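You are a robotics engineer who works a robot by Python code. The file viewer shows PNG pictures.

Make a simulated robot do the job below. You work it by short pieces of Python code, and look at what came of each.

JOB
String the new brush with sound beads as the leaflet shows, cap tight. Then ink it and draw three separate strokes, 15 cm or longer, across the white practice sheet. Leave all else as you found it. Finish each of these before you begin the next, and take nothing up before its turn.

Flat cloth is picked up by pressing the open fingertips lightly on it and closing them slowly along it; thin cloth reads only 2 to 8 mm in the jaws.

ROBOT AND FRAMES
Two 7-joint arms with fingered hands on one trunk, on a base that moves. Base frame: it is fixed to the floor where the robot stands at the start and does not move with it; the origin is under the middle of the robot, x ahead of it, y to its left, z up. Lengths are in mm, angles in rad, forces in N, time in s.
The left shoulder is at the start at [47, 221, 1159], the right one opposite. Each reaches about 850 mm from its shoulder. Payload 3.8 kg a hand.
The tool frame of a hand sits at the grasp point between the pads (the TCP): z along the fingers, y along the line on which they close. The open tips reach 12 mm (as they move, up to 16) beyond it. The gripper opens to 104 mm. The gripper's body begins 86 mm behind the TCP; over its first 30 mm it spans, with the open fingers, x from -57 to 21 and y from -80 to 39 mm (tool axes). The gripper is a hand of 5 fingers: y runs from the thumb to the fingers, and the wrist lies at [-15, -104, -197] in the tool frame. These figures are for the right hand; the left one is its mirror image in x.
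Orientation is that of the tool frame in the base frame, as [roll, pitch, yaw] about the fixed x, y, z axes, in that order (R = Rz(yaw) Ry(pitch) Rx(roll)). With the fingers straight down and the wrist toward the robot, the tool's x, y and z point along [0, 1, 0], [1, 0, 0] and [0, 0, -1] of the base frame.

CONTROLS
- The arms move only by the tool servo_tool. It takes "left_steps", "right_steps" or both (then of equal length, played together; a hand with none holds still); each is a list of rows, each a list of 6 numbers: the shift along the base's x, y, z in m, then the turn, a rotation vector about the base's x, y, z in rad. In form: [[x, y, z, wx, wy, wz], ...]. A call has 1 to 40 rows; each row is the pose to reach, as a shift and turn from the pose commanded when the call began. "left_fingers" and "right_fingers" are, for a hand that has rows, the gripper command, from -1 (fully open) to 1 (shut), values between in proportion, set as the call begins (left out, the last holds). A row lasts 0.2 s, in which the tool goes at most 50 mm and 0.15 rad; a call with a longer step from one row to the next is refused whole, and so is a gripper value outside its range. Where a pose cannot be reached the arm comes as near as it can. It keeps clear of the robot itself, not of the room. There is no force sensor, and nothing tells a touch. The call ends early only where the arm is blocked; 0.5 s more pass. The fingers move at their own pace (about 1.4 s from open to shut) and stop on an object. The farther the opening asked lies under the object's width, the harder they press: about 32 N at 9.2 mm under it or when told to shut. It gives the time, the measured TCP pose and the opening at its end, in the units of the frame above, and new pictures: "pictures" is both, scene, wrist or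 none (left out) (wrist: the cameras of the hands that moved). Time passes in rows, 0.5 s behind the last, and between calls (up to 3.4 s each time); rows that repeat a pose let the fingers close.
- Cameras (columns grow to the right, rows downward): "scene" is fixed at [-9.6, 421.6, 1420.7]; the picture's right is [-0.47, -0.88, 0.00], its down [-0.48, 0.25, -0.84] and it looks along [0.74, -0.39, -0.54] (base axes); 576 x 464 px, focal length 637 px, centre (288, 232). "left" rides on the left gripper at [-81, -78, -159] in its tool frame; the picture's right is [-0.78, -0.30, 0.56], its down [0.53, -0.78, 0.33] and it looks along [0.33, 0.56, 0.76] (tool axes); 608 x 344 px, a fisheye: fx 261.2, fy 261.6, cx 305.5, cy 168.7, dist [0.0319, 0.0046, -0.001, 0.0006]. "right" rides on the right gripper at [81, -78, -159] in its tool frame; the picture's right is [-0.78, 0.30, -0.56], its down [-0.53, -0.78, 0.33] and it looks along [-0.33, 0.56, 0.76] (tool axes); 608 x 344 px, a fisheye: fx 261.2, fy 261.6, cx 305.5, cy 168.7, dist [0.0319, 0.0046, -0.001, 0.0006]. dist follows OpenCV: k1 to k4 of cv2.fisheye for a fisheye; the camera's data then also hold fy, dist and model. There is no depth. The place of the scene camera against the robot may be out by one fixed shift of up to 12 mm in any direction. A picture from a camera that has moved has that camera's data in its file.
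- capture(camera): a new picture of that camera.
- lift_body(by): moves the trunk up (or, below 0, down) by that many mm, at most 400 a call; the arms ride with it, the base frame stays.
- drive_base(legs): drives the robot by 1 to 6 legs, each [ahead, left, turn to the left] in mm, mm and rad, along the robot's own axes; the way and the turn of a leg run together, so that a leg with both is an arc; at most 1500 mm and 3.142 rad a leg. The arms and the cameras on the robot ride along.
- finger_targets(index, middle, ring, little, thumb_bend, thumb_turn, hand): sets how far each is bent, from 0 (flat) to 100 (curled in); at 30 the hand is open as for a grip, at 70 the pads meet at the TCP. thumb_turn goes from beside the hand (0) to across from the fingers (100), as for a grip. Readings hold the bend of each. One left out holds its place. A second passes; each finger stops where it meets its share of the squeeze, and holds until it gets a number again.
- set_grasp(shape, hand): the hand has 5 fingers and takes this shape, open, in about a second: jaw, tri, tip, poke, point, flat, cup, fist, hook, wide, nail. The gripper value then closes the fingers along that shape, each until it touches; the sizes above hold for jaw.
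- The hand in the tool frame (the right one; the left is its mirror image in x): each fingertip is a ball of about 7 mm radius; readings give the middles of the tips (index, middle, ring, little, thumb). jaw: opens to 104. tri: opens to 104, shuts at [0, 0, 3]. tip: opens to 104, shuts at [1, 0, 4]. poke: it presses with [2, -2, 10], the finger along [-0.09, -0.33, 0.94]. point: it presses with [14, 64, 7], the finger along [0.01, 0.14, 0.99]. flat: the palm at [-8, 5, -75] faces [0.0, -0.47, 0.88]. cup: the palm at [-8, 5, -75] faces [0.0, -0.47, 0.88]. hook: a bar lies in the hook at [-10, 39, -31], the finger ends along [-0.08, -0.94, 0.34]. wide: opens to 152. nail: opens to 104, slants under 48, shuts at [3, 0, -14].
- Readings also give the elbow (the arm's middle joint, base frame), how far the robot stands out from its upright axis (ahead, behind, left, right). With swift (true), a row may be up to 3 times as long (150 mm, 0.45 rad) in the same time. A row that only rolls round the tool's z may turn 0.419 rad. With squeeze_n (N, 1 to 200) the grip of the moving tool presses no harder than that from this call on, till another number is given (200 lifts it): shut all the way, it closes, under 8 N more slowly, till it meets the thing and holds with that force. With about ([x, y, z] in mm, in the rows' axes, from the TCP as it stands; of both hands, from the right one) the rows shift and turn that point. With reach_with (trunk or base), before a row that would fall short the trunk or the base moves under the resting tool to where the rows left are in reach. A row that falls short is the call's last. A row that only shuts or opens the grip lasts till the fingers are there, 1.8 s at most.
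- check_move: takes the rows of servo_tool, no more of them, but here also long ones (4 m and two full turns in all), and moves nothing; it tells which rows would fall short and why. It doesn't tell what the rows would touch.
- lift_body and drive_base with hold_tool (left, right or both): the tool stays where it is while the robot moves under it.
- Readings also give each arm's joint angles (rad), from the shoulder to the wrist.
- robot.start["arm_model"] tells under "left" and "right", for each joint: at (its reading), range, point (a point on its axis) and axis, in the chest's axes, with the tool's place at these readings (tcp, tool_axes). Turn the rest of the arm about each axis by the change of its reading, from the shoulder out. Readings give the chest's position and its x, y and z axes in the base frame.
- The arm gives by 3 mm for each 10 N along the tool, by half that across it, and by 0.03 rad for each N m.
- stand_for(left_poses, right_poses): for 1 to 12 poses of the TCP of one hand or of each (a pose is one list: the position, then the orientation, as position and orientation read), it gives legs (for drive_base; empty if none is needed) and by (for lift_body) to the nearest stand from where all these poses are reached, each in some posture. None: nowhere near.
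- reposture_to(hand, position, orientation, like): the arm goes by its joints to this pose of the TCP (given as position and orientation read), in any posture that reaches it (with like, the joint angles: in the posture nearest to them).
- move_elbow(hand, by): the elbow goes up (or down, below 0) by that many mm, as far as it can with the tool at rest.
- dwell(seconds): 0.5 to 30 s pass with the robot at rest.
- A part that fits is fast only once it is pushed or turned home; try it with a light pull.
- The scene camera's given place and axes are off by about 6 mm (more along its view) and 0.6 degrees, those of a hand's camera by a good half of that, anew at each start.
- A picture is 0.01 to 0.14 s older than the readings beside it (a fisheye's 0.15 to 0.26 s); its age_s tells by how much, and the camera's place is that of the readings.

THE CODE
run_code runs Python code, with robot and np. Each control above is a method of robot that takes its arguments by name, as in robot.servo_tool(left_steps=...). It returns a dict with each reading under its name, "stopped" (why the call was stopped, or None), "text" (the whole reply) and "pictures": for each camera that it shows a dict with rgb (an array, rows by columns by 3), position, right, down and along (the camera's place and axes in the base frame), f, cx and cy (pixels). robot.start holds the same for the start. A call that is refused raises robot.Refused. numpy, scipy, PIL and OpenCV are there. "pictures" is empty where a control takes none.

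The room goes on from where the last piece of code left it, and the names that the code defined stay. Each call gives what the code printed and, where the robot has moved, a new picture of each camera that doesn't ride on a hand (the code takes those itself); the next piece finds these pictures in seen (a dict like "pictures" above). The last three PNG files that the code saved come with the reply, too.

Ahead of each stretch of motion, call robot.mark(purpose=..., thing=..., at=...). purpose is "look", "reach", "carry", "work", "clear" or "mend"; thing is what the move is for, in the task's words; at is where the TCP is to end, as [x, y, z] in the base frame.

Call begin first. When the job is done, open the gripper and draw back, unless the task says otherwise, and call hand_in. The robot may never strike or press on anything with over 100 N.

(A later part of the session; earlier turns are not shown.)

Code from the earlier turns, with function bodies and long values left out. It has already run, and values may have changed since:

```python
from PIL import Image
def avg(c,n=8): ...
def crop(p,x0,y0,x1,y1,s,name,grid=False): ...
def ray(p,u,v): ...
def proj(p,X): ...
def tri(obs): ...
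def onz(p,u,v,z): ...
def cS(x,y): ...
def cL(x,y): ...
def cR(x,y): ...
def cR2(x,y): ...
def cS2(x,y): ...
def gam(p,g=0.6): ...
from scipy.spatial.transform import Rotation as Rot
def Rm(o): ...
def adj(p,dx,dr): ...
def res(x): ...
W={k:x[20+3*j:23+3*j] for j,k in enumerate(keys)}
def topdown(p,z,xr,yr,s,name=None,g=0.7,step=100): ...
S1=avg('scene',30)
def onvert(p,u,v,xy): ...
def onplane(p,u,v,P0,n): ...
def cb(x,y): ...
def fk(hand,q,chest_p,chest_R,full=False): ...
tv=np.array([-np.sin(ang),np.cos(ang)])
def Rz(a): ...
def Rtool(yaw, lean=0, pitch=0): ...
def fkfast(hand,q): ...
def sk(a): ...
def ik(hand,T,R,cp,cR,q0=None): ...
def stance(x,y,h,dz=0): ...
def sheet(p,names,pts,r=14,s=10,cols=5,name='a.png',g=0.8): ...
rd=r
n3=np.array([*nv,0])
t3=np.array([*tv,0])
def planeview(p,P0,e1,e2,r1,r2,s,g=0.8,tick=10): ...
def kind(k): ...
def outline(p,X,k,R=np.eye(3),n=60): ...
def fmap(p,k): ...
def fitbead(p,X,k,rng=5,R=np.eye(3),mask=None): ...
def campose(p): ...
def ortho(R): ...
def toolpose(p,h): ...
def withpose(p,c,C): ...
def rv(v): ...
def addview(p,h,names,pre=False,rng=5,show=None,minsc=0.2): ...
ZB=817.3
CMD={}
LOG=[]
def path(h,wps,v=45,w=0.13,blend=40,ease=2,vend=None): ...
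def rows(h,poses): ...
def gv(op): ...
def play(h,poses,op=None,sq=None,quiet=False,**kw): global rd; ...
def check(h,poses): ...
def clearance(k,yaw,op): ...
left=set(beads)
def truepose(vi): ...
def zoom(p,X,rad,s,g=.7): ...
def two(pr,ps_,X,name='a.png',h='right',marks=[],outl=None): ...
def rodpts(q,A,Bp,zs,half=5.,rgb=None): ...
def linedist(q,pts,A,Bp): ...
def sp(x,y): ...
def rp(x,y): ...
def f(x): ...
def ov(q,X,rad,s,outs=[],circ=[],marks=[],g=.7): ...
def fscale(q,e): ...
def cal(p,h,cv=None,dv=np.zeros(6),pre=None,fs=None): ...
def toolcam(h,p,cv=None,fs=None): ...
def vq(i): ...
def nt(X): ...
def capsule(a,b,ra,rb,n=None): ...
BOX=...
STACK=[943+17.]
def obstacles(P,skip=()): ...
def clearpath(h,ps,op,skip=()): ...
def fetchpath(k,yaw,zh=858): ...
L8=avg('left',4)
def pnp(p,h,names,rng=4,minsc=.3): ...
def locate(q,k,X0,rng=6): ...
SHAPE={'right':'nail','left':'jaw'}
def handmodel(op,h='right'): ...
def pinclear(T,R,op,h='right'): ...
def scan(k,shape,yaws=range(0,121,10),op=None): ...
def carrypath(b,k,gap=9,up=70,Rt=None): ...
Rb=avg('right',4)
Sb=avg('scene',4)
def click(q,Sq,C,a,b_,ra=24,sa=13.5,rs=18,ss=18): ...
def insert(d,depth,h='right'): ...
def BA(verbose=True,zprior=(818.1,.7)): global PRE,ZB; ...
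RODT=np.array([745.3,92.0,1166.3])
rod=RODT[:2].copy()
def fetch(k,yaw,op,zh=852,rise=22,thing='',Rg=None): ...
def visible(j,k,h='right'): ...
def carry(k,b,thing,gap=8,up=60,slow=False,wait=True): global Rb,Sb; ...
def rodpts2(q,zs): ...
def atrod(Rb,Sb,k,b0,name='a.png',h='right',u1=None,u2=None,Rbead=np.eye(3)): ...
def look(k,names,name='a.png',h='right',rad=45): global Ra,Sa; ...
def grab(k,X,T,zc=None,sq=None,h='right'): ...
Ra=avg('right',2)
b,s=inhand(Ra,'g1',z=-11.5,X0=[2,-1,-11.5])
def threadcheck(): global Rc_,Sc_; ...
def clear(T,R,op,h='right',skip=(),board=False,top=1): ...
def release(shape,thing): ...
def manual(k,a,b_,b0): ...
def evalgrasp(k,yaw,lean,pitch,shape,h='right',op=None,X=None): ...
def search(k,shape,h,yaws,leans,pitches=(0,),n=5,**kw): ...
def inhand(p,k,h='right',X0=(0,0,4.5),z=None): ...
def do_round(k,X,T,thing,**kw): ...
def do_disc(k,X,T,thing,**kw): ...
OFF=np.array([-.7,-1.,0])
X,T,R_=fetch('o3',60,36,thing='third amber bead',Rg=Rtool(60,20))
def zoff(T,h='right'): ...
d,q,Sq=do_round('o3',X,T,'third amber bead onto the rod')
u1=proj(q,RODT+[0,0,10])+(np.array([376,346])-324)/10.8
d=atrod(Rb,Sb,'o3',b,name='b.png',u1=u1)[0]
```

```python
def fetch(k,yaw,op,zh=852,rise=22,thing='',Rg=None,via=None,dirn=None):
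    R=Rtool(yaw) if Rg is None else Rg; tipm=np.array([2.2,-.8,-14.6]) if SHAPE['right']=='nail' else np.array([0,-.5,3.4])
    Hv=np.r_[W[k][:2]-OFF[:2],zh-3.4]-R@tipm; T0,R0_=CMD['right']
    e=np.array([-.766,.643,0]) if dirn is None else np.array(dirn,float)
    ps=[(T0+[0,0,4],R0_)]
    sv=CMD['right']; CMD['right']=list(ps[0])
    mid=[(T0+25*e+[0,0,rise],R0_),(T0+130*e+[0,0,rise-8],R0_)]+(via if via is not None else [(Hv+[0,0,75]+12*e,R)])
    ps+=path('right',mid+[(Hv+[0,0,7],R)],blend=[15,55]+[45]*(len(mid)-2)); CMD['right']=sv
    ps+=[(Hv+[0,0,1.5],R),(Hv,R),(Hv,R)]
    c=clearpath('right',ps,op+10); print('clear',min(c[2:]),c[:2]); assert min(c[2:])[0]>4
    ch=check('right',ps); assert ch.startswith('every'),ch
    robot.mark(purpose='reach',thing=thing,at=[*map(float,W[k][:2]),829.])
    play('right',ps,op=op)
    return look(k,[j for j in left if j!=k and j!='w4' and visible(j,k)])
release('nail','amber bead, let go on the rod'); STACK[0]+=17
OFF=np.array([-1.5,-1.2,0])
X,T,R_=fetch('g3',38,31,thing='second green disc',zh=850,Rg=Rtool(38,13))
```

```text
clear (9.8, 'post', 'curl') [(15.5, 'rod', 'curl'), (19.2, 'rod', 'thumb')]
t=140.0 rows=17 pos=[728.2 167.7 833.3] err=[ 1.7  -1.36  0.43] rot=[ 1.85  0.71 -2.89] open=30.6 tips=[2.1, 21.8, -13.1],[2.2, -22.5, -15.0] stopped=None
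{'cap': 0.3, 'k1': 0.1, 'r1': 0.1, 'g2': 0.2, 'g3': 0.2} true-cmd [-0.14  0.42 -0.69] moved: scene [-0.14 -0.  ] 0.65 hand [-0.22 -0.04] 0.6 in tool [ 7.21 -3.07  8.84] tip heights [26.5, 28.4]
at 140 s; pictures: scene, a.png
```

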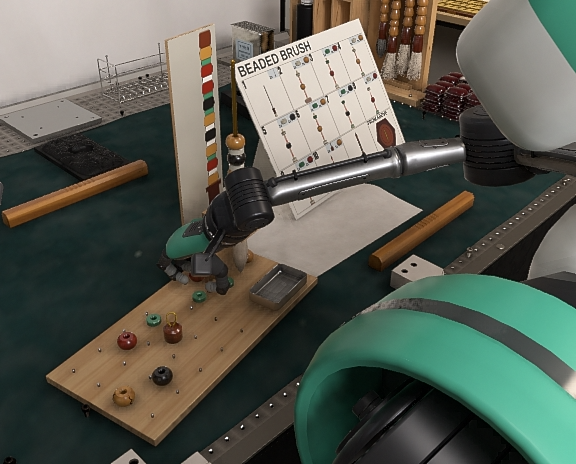

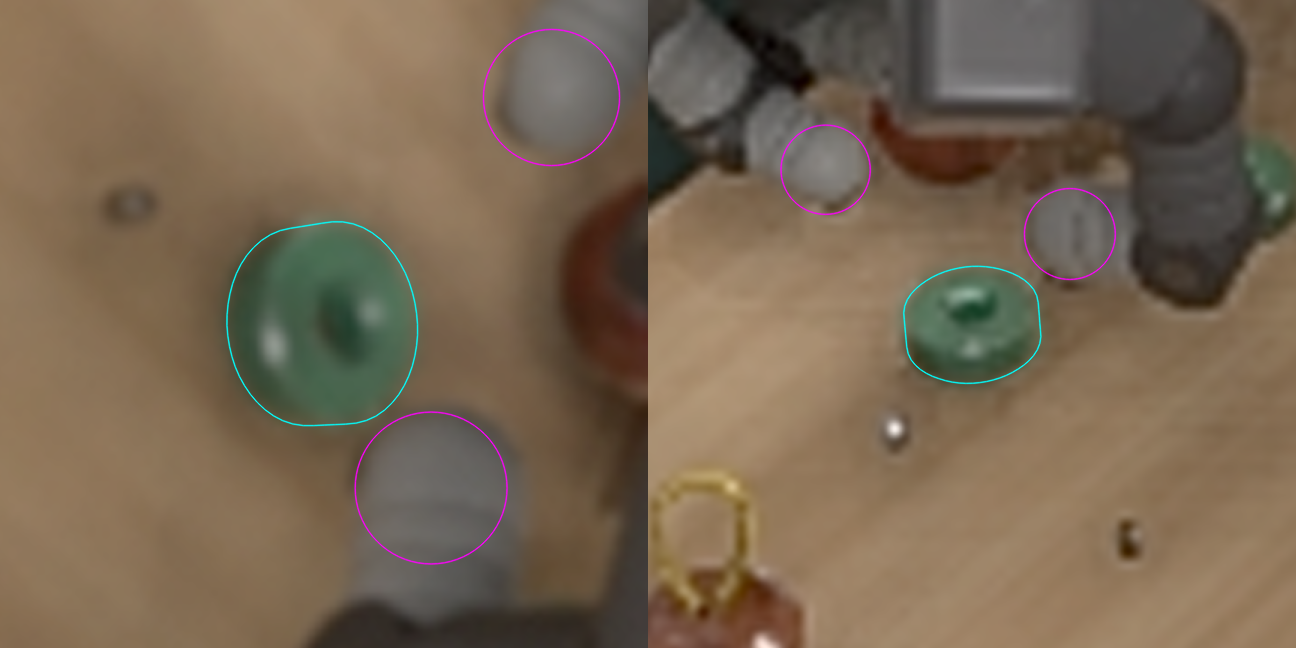

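```python
RT=Rtool(50,10); OFFR=np.array([-.8,-1.2,-.8])
d,q,Sq=do_disc('g3',X+np.array([-.5,.6,0]),T,'second green disc onto the rod')
Image.fromarray(np.hstack([ov(q,RODT+[0,0,10],24,13.5),ov(Sq,RODT+[0,0,10],18,18)])).save('b.png')
```

```text
t=142.3 rows=1 pos=[726.6 165.3 811.8] err=[ 2.18 -2.71  0.73] rot=[ 1.85  0.71 -2.89] open=18.4 tips=[3.1, 15.0, -13.5],[2.3, -16.7, -15.4] stopped=None
[ 2.68  0.77 -9.07] 0.5226991177859042
clear (9.5, 'block', 'curl')
t=146.0 rows=18 pos=[ 749.8   90.5 1172. ] err=[ 0.96  0.6  -0.64] rot=[-0.75  0.02 -1.56] open=16.1 tips=[3.1, 15.0, -13.5],[3.1, -16.7, -15.1] stopped=None
true-cmd [-0.22 -0.37 -1.47] rod lean [-0.07 -0.08] bead-rod [-1.68  1.66 12.08] in tool [ 5.17 -0.13 -8.21] err [-0.01  0.09] [-0.12 -0.05] scores 0.54 0.54 6 15 12
at 146 s; pictures: scene, a.png, b.png
```

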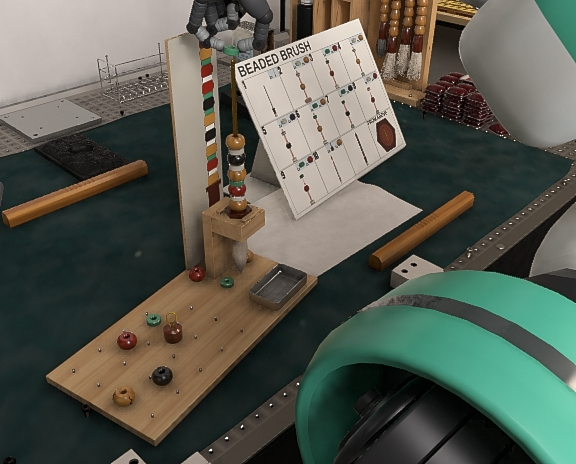

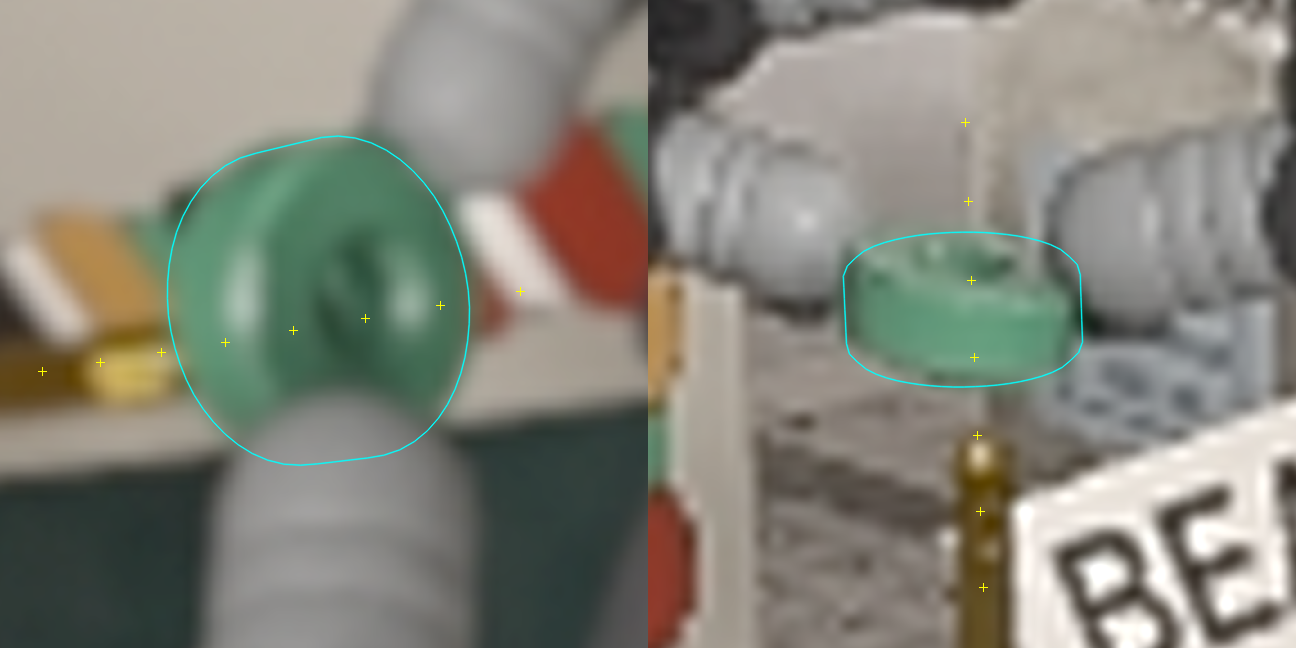

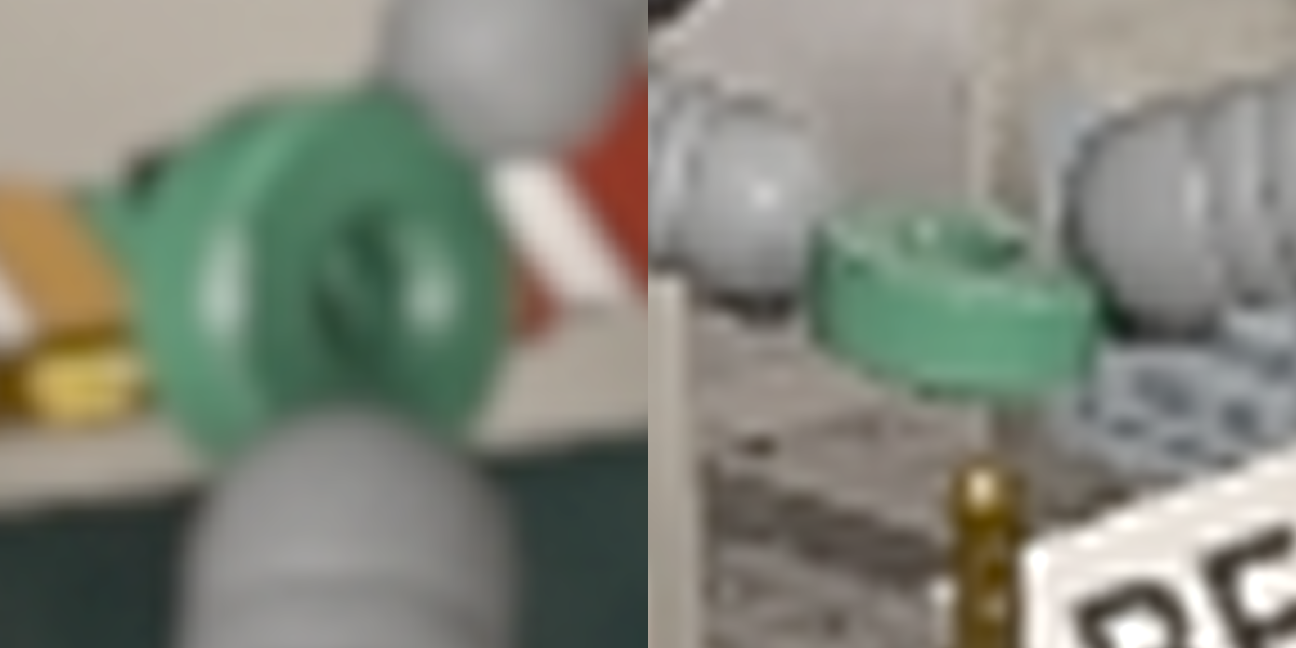

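```python
def insert_rot(d,depth,rotv,bt,h='right'):
    H0,R=CMD[h]; C=H0+R@bt; zs=[1,3,7]+list(np.linspace(12,depth,max(2,int((depth-12)/6)+1))); ps=[]
    for i,z in enumerate(zs):
        t=min(1,(i+1)/2); Rn=Rot.from_rotvec(np.array(rotv)*t).as_matrix()@R
        ps.append((C+np.r_[np.array(d)*t,-z]-Rn@bt,Rn))
    return play(h,ps)
insert_rot(-d[:2]*.7,d[2]+11,np.radians(8)*np.array([-.917,.4,0]),np.array([5,0,-8.2])); threadcheck()
```

```text
t=147.5 rows=5 pos=[ 752.2   86.9 1151. ] err=[ 2.58 -0.94  1.12] rot=[-0.69 -1.57 -2.75] open=16.1 tips=[3.1, 15.0, -13.5],[3.1, -16.7, -15.1] stopped=None
at 147 s; pictures: scene, a.png
```

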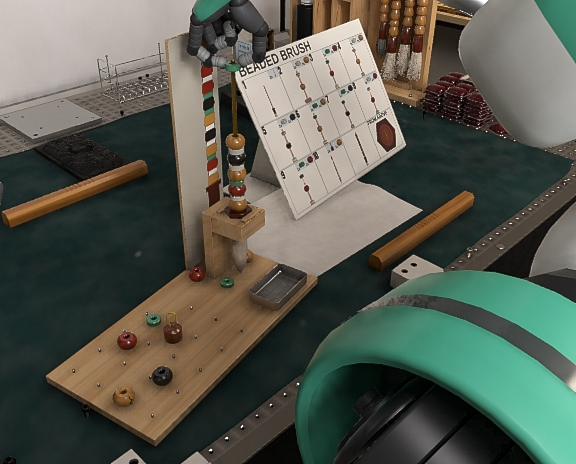

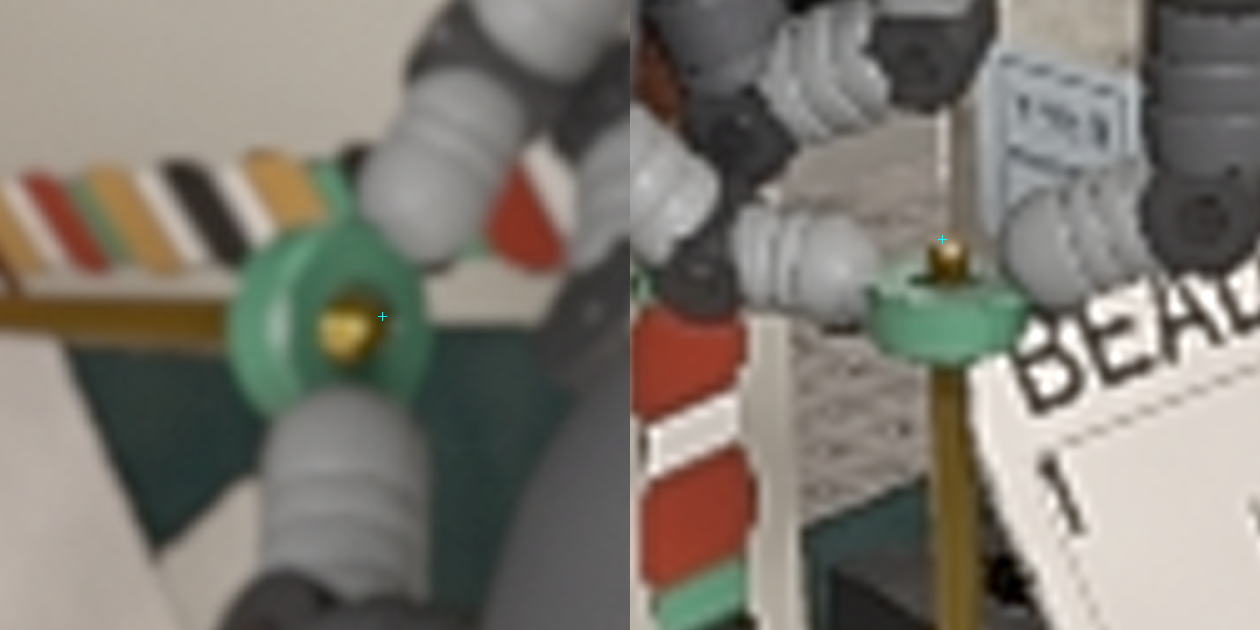

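```python
release('tip','green disc, let go on the rod'); STACK[0]+=8
scan('k1','tip',range(-15,100,5),op=35)
OFF=np.array([-.7,-.7,0])
X,T,R_=fetch('k1',-5,35,thing='second black bead')
```

```text
k1 -15:27cap/8 -10:29cap/6 -5:30cap/4 0:30cap/2 5:29cap/1 10:28cap/-0 15:26cap/-1 20:24cap/-1 25:23cap/-0 30:23cap/-1 35:23cap/-2 40:24cap/-3 45:24oX/-4 50:21oX/-4 55:18oX/-4 60:16oX/-3 65:13oX/-2 70:11oX/-1 75:8oX/-0 80:6oX/1 85:5oX/2 90:4oX/4 95:3oX/5
clear (15.8, 'k1', 'thumb') [(9.9, 'rod', 'curl'), (14.2, 'rod', 'curl')]
t=152.8 rows=18 pos=[589.1 276.  850.3] err=[ 2.65 -0.29 -1.7 ] rot=[-3.13 -1.33  1.47] open=36.3 tips=[0.0, 24.9, 4.0],[0.3, -26.1, 2.6] stopped=None
{'r1': 0.1, 'oX': 0.3, 'k1': 1.2} true-cmd [ 0.41  0.87 -1.98] moved: scene [-0.67 -0.23] 0.52 hand [0.19 0.97] 0.57 in tool [-0.69 -1.41 23.54] tip heights [28.1, 29.4]
at 153 s; pictures: scene, a.png
```

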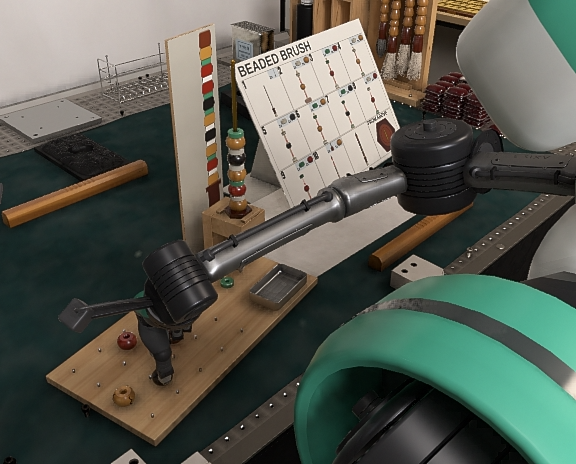

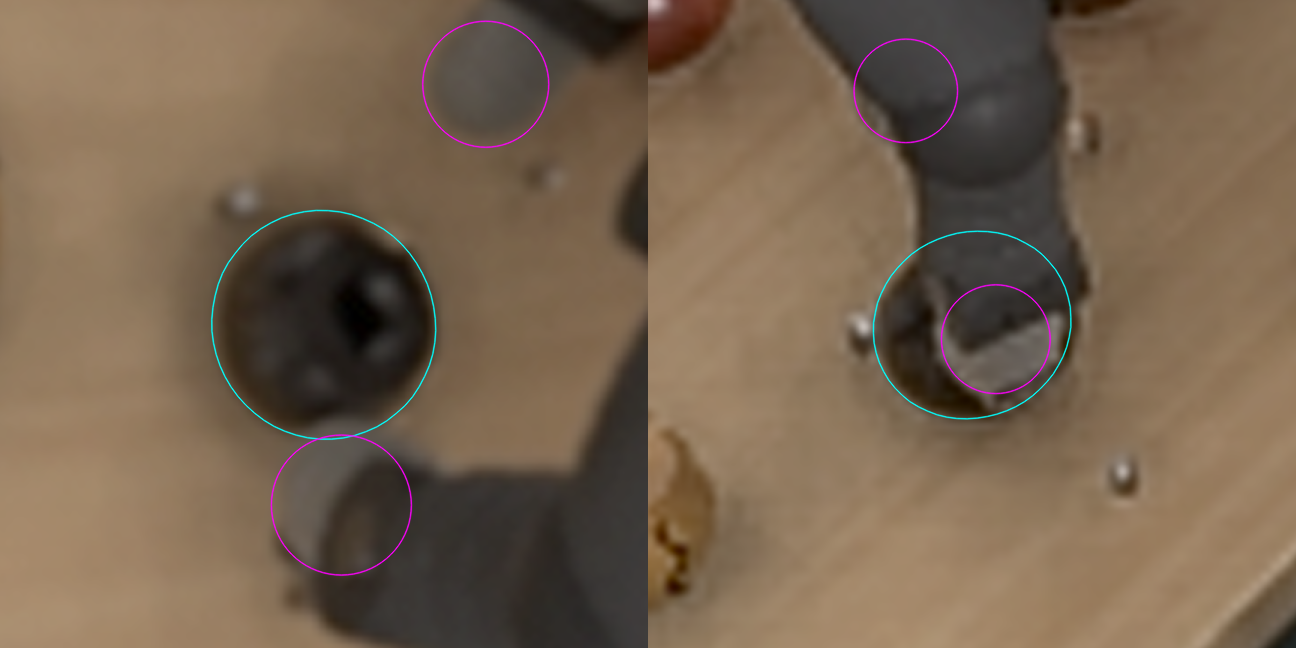

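```python
RT=Rtool(50); OFFR=np.array([-.3,-1.2,-.8])
d,q,Sq=do_round('k1',(X+W['k1'])/2,T,'second black bead onto the rod')
```

```text
t=155.6 rows=1 pos=[585.6 275.  829.7] err=[ 0.16 -0.2  -0.68] rot=[-3.13 -1.33  1.47] open=20.6 tips=[1.4, 17.3, 4.1],[0.0, -19.4, 3.4] stopped=None
[1.15 1.33 4.  ] 0.5082966597599877
clear (23.0, 'rod', 'index')
t=159.3 rows=18 pos=[ 748.3   89.6 1189.4] err=[ 2.68 -1.85  1.8 ] rot=[ 0.57 -1.79 -3.46] open=20.4 tips=[1.4, 17.3, 4.1],[1.5, -18.5, 3.2] stopped=None
true-cmd [-0.39 -1.89 -0.28] rod lean [-0.12 -0.26] bead-rod [ 0.14  0.14 17.  ] in tool [1.43 1.8  4.04] err [-0.05  0.13] [-0.15 -0.05] scores 0.7 0.81 5 13 12
at 159 s; pictures: scene, a.png
```

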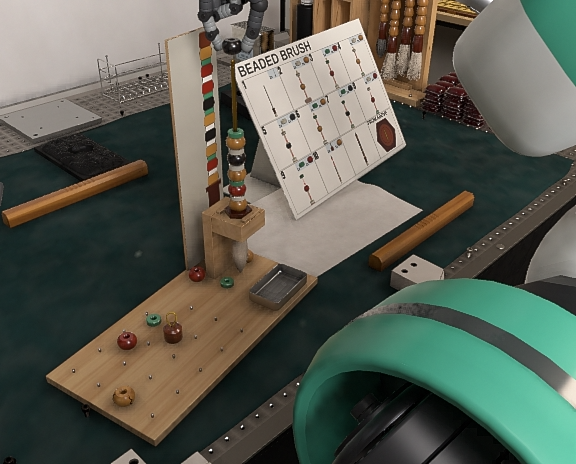

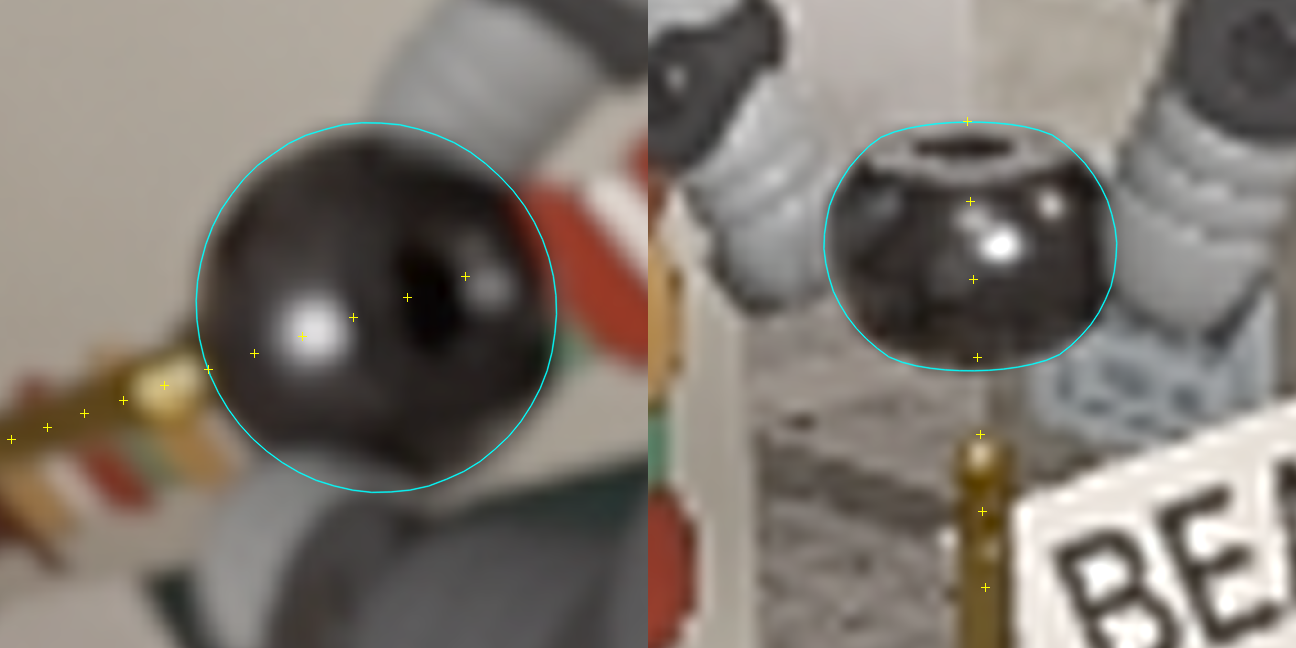

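```python
insert([0,0],d[2]+14); threadcheck(); STACK[0]+=17
rd_el=rd['right_elbow']; rd['right_elbow']=[480,-130,1080]
search('g2','nail','right',range(-40,101,5),(0,6),n=10)
rd['right_elbow']=rd_el
print([(l[1].round(0).tolist(),l[5]['right_elbow']) for l in LOG if l[1][2]<835][-8:])
```

```text
t=160.9 rows=6 pos=[ 746.6   90.4 1157.2] err=[ 0.98 -1.05  0.6 ] rot=[ 1.86 -0.26 -5.46] open=20.4 tips=[1.4, 17.3, 4.1],[1.5, -18.5, 3.2] stopped=None
g2 nail right
    (70, 6, 0) ((14.8, 'cap', 'thumb'), 18, 6.7)
    (75, 6, 0) ((12.0, 'stack', 'wrist'), 18, 5.8)
    (65, 6, 0) ((11.7, 'cap', 'thumb'), 18, 4.9)
    (80, 6, 0) ((9.0, 'stack', 'wrist'), 18, 3.6)
    (60, 0, 0) ((9.3, 'cap', 'thumb'), 17, 3.2)
    (65, 0, 0) ((6.0, 'stack', 'wrist'), 17, 4.9)
    (60, 6, 0) ((8.4, 'cap', 'thumb'), 18, 3.2)
    (85, 0, 0) ((6.3, 'stack', 'wrist'), 17, 2.2)
    (85, 6, 0) ((8.6, 'stack', 'wrist'), 18, 2.0)
    (55, 0, 0) ((6.0, 'cap', 'thumb'), 17, 1.3)
[([683.0, 201.0, 811.0], [518.7, -179.0, 1062.7]), ([684.0, 162.0, 828.0], [520.4, -217.9, 1076.4]), ([684.0, 162.0, 828.0], [519.6, -221.7, 1073.8]), ([727.0, 169.0, 833.0], [524.3, -183.2, 1081.3]), ([724.0, 168.0, 811.0], [520.4, -181.2, 1073.6]), ([724.0, 168.0, 811.0], [520.4, -181.2, 1073.6]), ([585.0, 275.0, 830.0], [498.9, -57.3, 1073.7]), ([585.0, 275.0, 830.0], [498.9, -57.3, 1073.7])]
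at 161 s; pictures: scene, a.png
```

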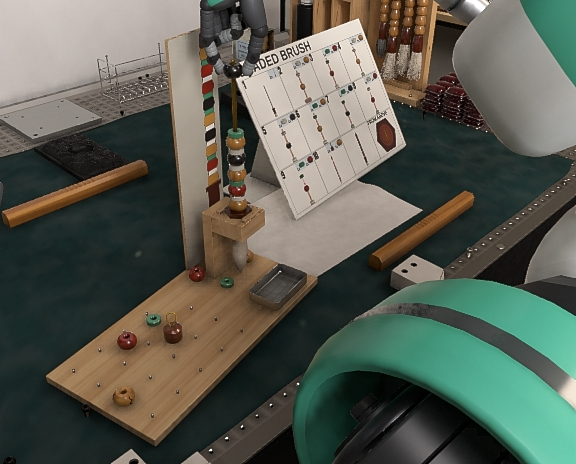

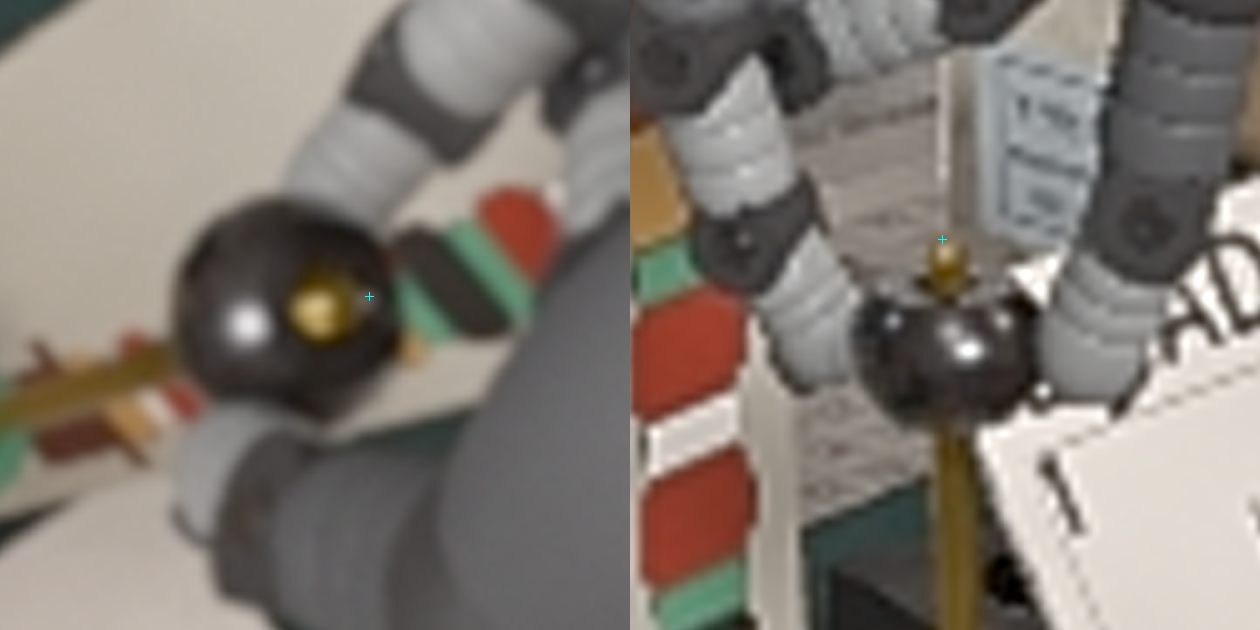

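```python
release('nail','black bead, let go on the rod')
R=Rtool(64,6); Hv=np.r_[W['g2'][:2],830]
X,T,R_=fetch('g2',64,31,thing='third green disc',zh=850,Rg=R,via=[(Hv+[-25,22,150],Rtool(58,6)),(Hv+[-4,4,60],R)])
```

```text
clear (16.9, 'cap', 'thumb') [(15.6, 'rod', 'curl'), (19.1, 'rod', 'index')]
t=165.6 rows=17 pos=[706.  249.5 830.6] err=[ 0.59 -0.07 -1.71] rot=[-4.68  3.09 -2.39] open=30.7 tips=[1.3, 22.6, -13.4],[2.4, -23.4, -15.6] stopped=None
{'cap': 0.5, 'r1': 0.2, 'oX': 0.2, 'r3': 0.2, 'g2': 0.6} true-cmd [-0.83  0.92 -1.09] moved: scene [-0.11 -0.08] 0.61 hand [-0.51  0.08] 0.57 in tool [ 4.3  -2.32  8.86] tip heights [26.3, 28.6]
at 166 s; pictures: scene, a.png
```

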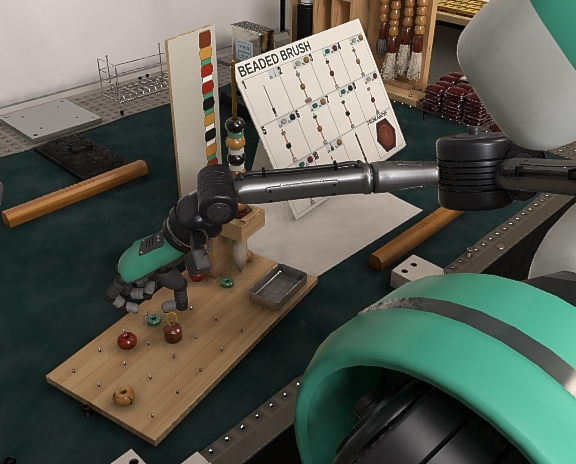

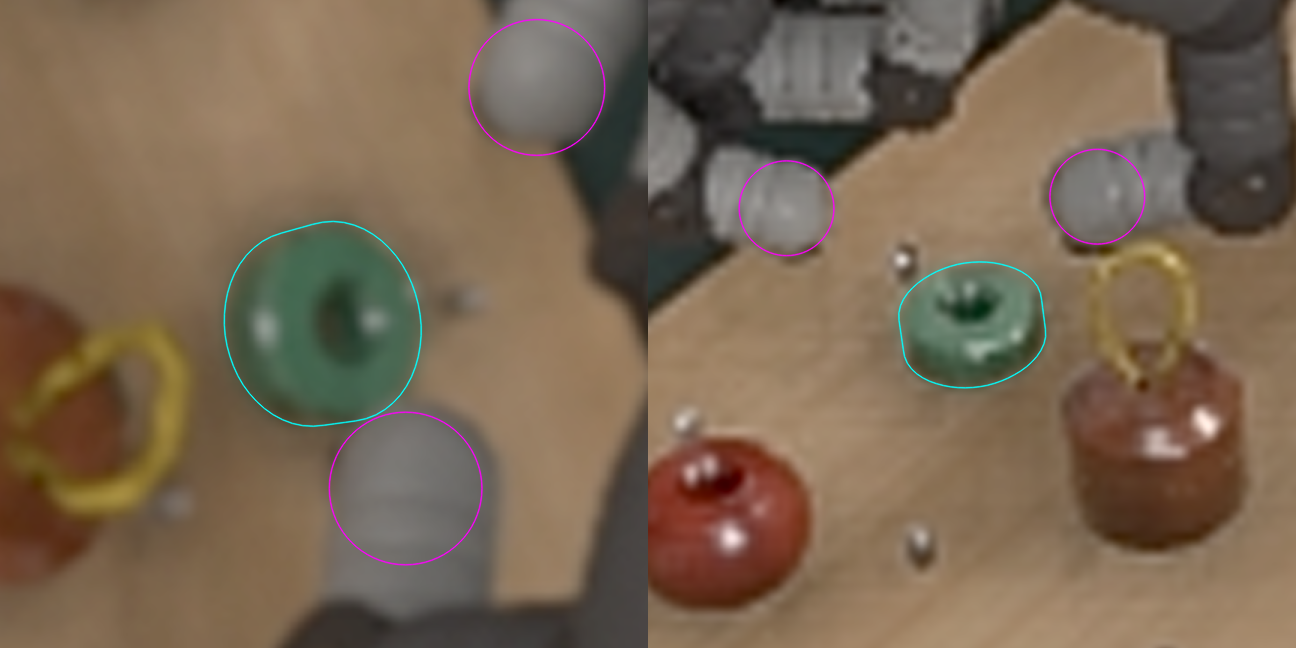

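```python
RT=Rtool(50,5); OFFR=np.array([-.4,-.6,-1.2])
d,q,Sq=do_disc('g2',X,T,'third green disc onto the rod')
```

```text
t=167.8 rows=1 pos=[705.  248.  812.2] err=[-0.03 -0.03  0.74] rot=[-4.68  3.09 -2.39] open=18.6 tips=[3.6, 15.5, -13.7],[2.2, -18.1, -15.7] stopped=None
[ 0.44  0.75 -8.89] 0.46066785865242305
clear (12.8, 'cap', 'thumb')
t=171.9 rows=19 pos=[ 748.1   91.5 1172.5] err=[ 1.95  0.26 -0.19] rot=[-1.95 -3.24  1.59] open=15.6 tips=[3.4, 15.6, -12.8],[2.7, -16.9, -15.0] stopped=None
true-cmd [ 0.16 -0.06 -0.73] rod lean [-0.19 -0.15] bead-rod [-0.17  0.32 13.08] in tool [ 1.02 -0.08 -7.54] err [-0.01  0.02] [-0.04 -0.05] scores 0.56 0.53 4 10 12
at 172 s; pictures: scene, a.png
```

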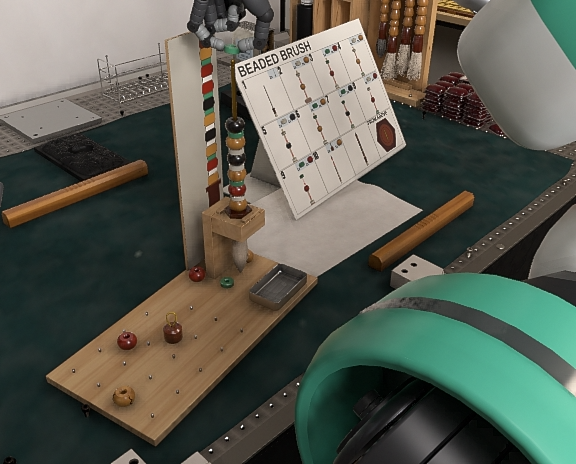

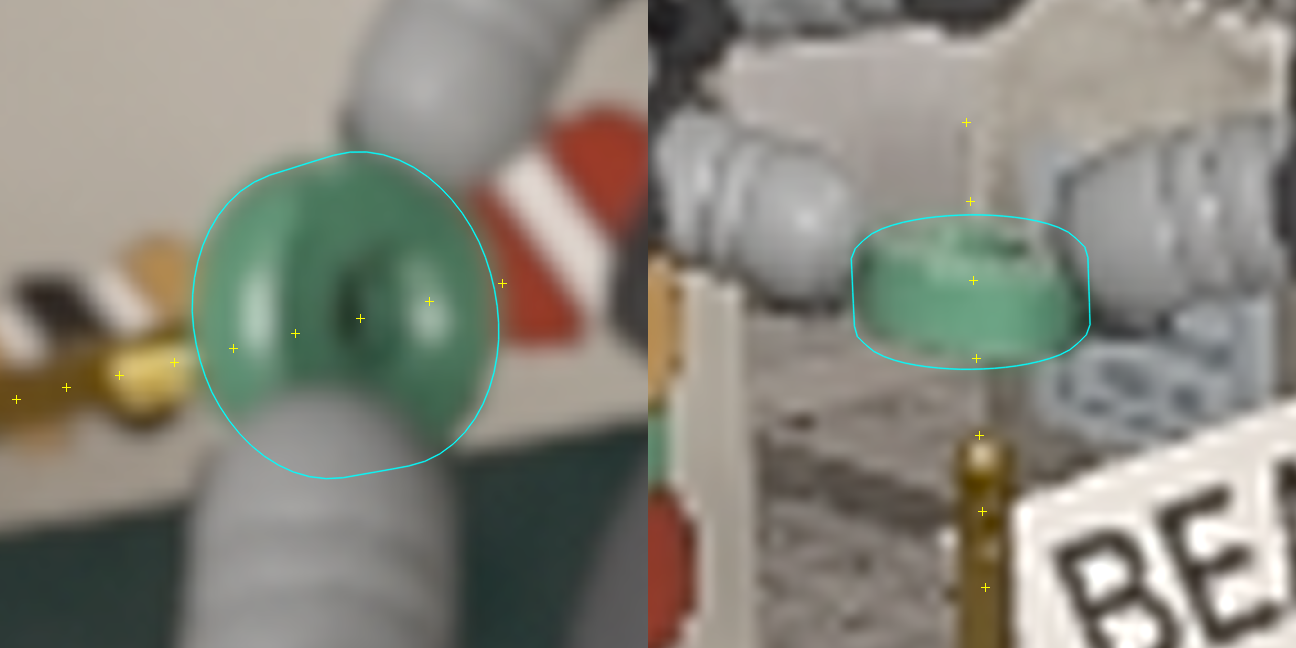

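```python
insert([0,0],d[2]+11); threadcheck(); STACK[0]+=8
Sc=cal(S1,'scene')
print('r3',nt(W['r3']),'g4',nt(W['g4']),'o4',nt(W['o4']))
print('post fl foot',nt(onz(Sc,*cb(298,1320),ZB)),'bl',nt(onz(Sc,*cb(255,1300),ZB)),'strip foot',nt(onz(Sc,*cb(163,1275),ZB)))
Lq=cal(L8,'left'); print('w4',nt(onz(Lq,534.5,2.3,ZB+6)), 'r3 in L8',nt(locate(Lq,'r3',W['r3'])[0]))
rd_el=rd['right_elbow']; rd['right_elbow']=[500,-130,1080]
search('r3','tip','right',range(20,61,5),(35,40,45,50),(-6,0,6),n=12,op=32)
rd['right_elbow']=rd_el
Sq_=cal(avg('scene',6),'scene')
Image.fromarray(np.hstack([planeview(Sq_,np.r_[rod,ZB],-t3,n3,(-90,30),(-10,110),6,g=.55),planeview(vq(3),np.r_[rod,ZB],-t3,n3,(-90,30),(-10,110),6,g=.55)])).save('b.png')
```

```text
t=173.1 rows=4 pos=[ 749.2   91.2 1149.1] err=[ 3.05 -0.04  0.49] rot=[-1.95 -3.24  1.59] open=15.6 tips=[3.8, 13.8, -12.6],[2.7, -16.9, -15.0] stopped=None
r3 [ 51.1  45.3 826.5] g4 [  3.4  30.1 822. ] o4 [ 16.5 -37.4 826.5]
post fl foot [ 28.2  31.1 818. ] bl [ 46.2  30.8 818. ] strip foot [ 79.2  37.5 818. ]
w4 [ 61.8  -3.5 824. ] r3 in L8 [ 50.8  44.4 826.5]
r3 tip right
    (30, 40, 6) ((4.0, 'strip', 'index'), 34, 39.5)
    (35, 40, 0) ((4.0, 'post', 'thumb'), 34, 42.5)
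    (30, 45, 6) ((4.1, 'strip', 'index'), 32, 34.8)
    (30, 50, 6) ((4.2, 'post', 'thumb'), 25, 29.0)
    (35, 45, 0) ((4.0, 'post', 'thumb'), 32, 37.5)
    (35, 50, 0) ((4.0, 'post', 'thumb'), 30, 32.2)
    (40, 40, -6) ((3.6, 'post', 'thumb'), 33, 44.8)
    (40, 45, -6) ((3.7, 'post', 'thumb'), 32, 39.8)
    (40, 50, -6) ((3.9, 'post', 'thumb'), 30, 34.3)
    (35, 40, -6) ((2.8, 'strip', 'curl'), 33, 42.9)
    (35, 45, -6) ((2.8, 'strip', 'index'), 32, 38.8)
    (35, 40, 6) ((2.5, 'post', 'thumb'), 34, 41.6)
at 173 s; pictures: scene, a.png, b.png
```

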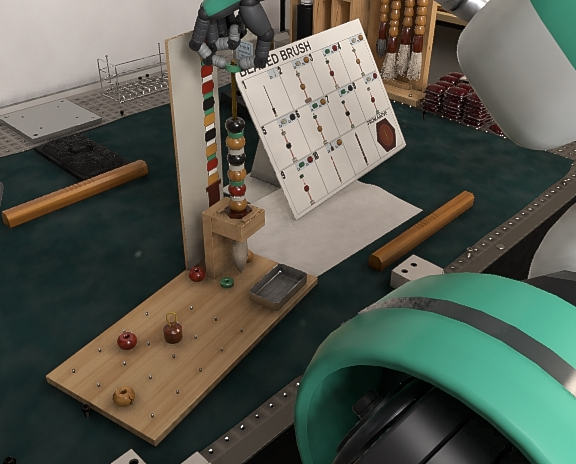

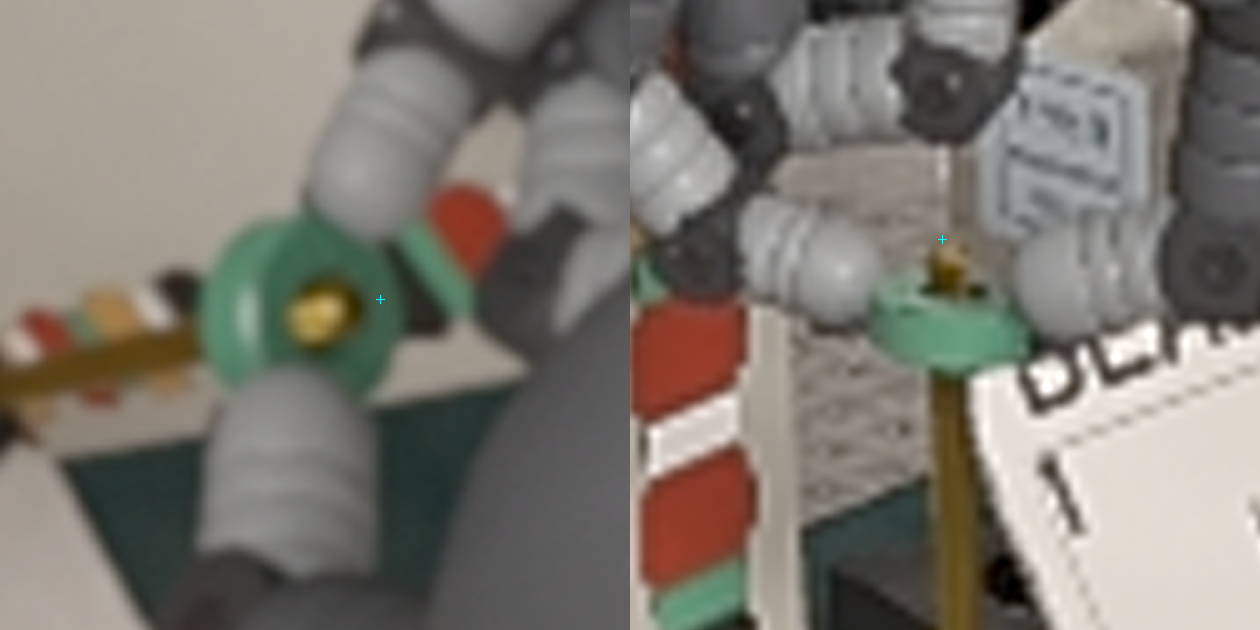

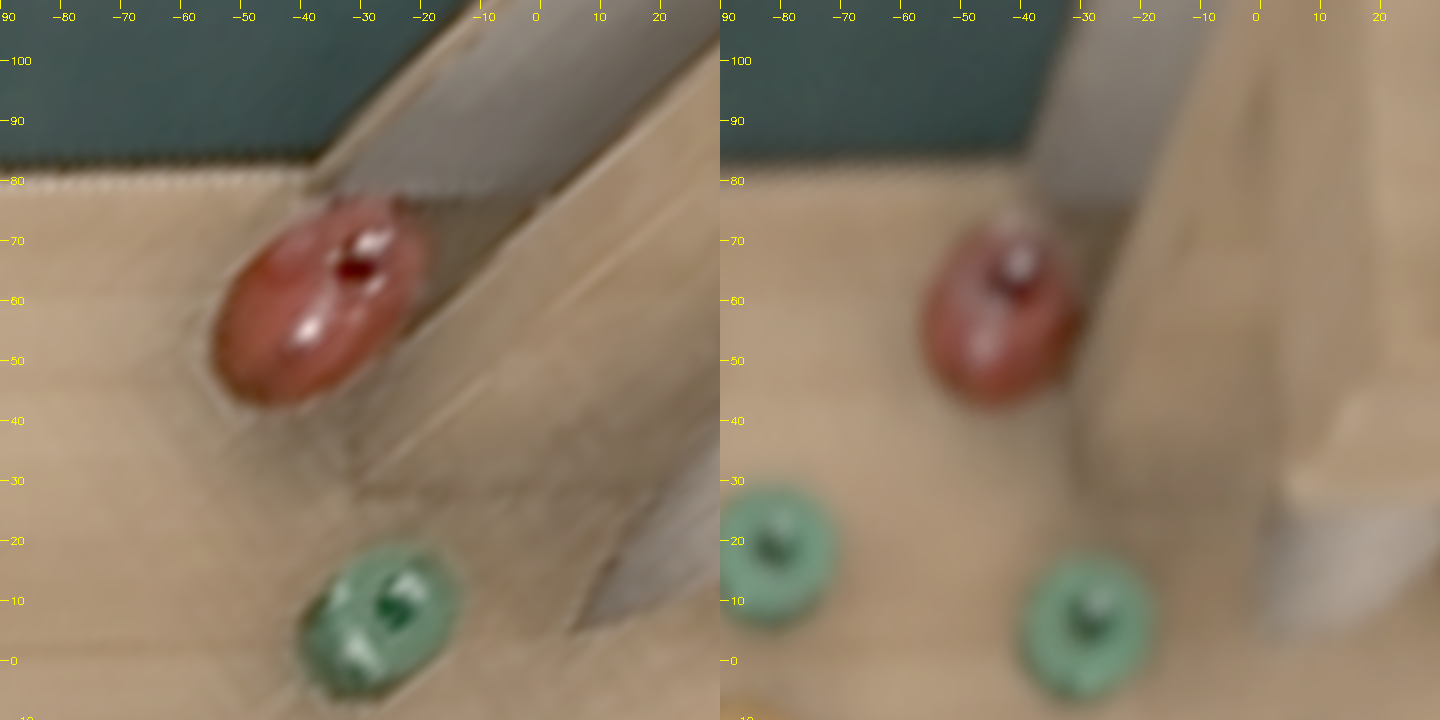

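```python
BOX['strip']=([76.5,-62,815],[82,37.5,1190]); BOX['post']=([28,-30,815],[46.2,31,937])
Rg=Rtool(36,42); tipm=np.array([0,-.5,3.4]); G=np.r_[W['r3'][:2]+1.0*tv,ZB+8.3]-Rg@tipm
SHAPE['right']='tip'; rd_el=rd['right_elbow']; rd['right_elbow']=[500,-130,1080]
print(clear(G,Rg,33,skip=('r3',),top=6)); rd['right_elbow']=rd_el
Hv=G-30*Rg[:,2]-OFF
T0,R0_=CMD['right']; e=np.array([-.766,.643,0])
ps=[(T0+[0,0,4],R0_)]; sv=CMD['right']; CMD['right']=list(ps[0])
ps+=path('right',[(T0+25*e+[0,0,22],R0_),(T0+130*e+[0,0,14],R0_),(Hv-55*Rg[:,2]+[0,0,45],Rg),(Hv-7*Rg[:,2],Rg)],blend=[15,55,45]); CMD['right']=sv
ps+=[(Hv-1.5*Rg[:,2],Rg),(Hv,Rg),(Hv,Rg)]
print(clearpath('right',ps,40)); print(check('right',ps+[(G,Rg)]))
for y in(36,50,65): print(y,check('right',[(RODT+[0,0,30],Rtool(y,42))])[:200])
```

```text
[(4.6, 'post', 'thumb'), (5.4, 'strip', 'index'), (10.1, 'g4', 'thumb'), (20.3, 'block', 'curl'), (36.3, 'hair', 'thumb'), (43.5, 'cap', 'cam')]
[(8.0, 'rod', 'curl'), (12.5, 'rod', 'curl'), (21.9, 'rod', 'index'), (40.1, 'rod', 'curl'), (61.2, 'rod', 'curl'), (77.1, 'rod', 'curl'), (72.5, 'strip', 'curl'), (67.1, 'strip', 'curl'), (64.5, 'strip', 'curl'), (56.9, 'block', 'thumb'), (45.7, 'post', 'thumb'), (34.8, 'post', 'thumb'), (25.2, 'r3', 'thumb'), (20.7, 'r3', 'thumb'), (19.6, 'r3', 'thumb'), (19.6, 'r3', 'thumb')]
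every row is in reach
right fingertips at the last pose, as now bent (base frame): [[775.0, 175.0, 837.0], [750.0, 180.0, 875.0], [752.0, 173.0, 892.0], [754.0, 168.0, 903.0], [749.0, 158.0, 838.0]]
36 every row is in reach
right fingertips at the last pose, as now bent (base frame): [[752.0, 108.0, 1204.0], [727.0, 113.0, 1243.0], [729.0, 106.0, 1259.0], [731.0, 102.0, 1270.0], [726.0, 91.0, 1206.0
50 every row is in reach
right fingertips at the last pose, as now bent (base frame): [[748.0, 109.0, 1204.0], [722.0, 108.0, 1243.0], [726.0, 101.0, 1259.0], [729.0, 97.0, 1270.0], [727.0, 86.0, 1206.0]
65 every row is in reach
right fingertips at the last pose, as now bent (base frame): [[743.0, 108.0, 1204.0], [719.0, 101.0, 1243.0], [724.0, 95.0, 1259.0], [728.0, 92.0, 1270.0], [729.0, 81.0, 1206.0]]
at 173 s; pictures: scene
```

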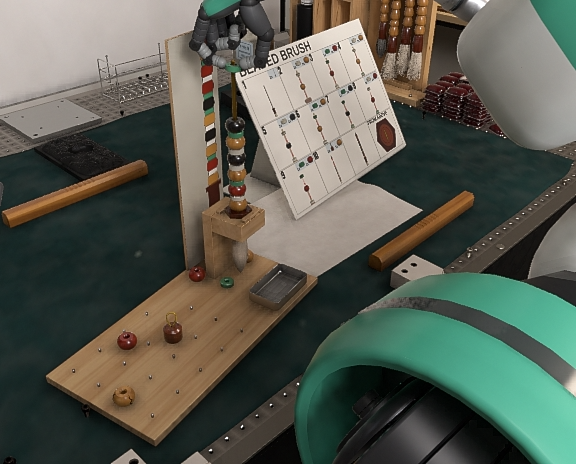

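```python
release('tip','green disc, let go on the rod')
robot.mark(purpose='reach',thing='second red bead, beside the post',at=[*map(float,G)])
play('right',ps,op=33)
X,T,R_=look('r3',[j for j in left if j not in('r3','w4') and visible(j,'r3')])
crop(gam(Ra,.6),150,60,480,330,4,'b.png',True); print(rd['right_elbow'],rd['right_joint angles'])
```

```text
t=177.5 rows=16 pos=[758.6 176.6 849.7] err=[ 1.18  0.94 -1.39] rot=[ 1.1   0.25 -0.72] open=30.1 tips=[0.7, 24.3, 3.9],[-0.4, -24.8, 2.9] stopped=None
{'cap': 0.2, 'g4': 0.5, 'r3': 0.7} true-cmd [-1.03  1.28  0.11] moved: scene [-2.1  1.1] 0.26 hand [-0.21  0.71] 0.51 in tool [-1.55 -1.32 34.73] tip heights [29.9, 31.3]
[519.3, -90.0, 1100.9] [1.541, 0.099, -1.796, 1.192, 0.538, -1.342, 0.773]
at 178 s; pictures: scene, a.png, b.png
```

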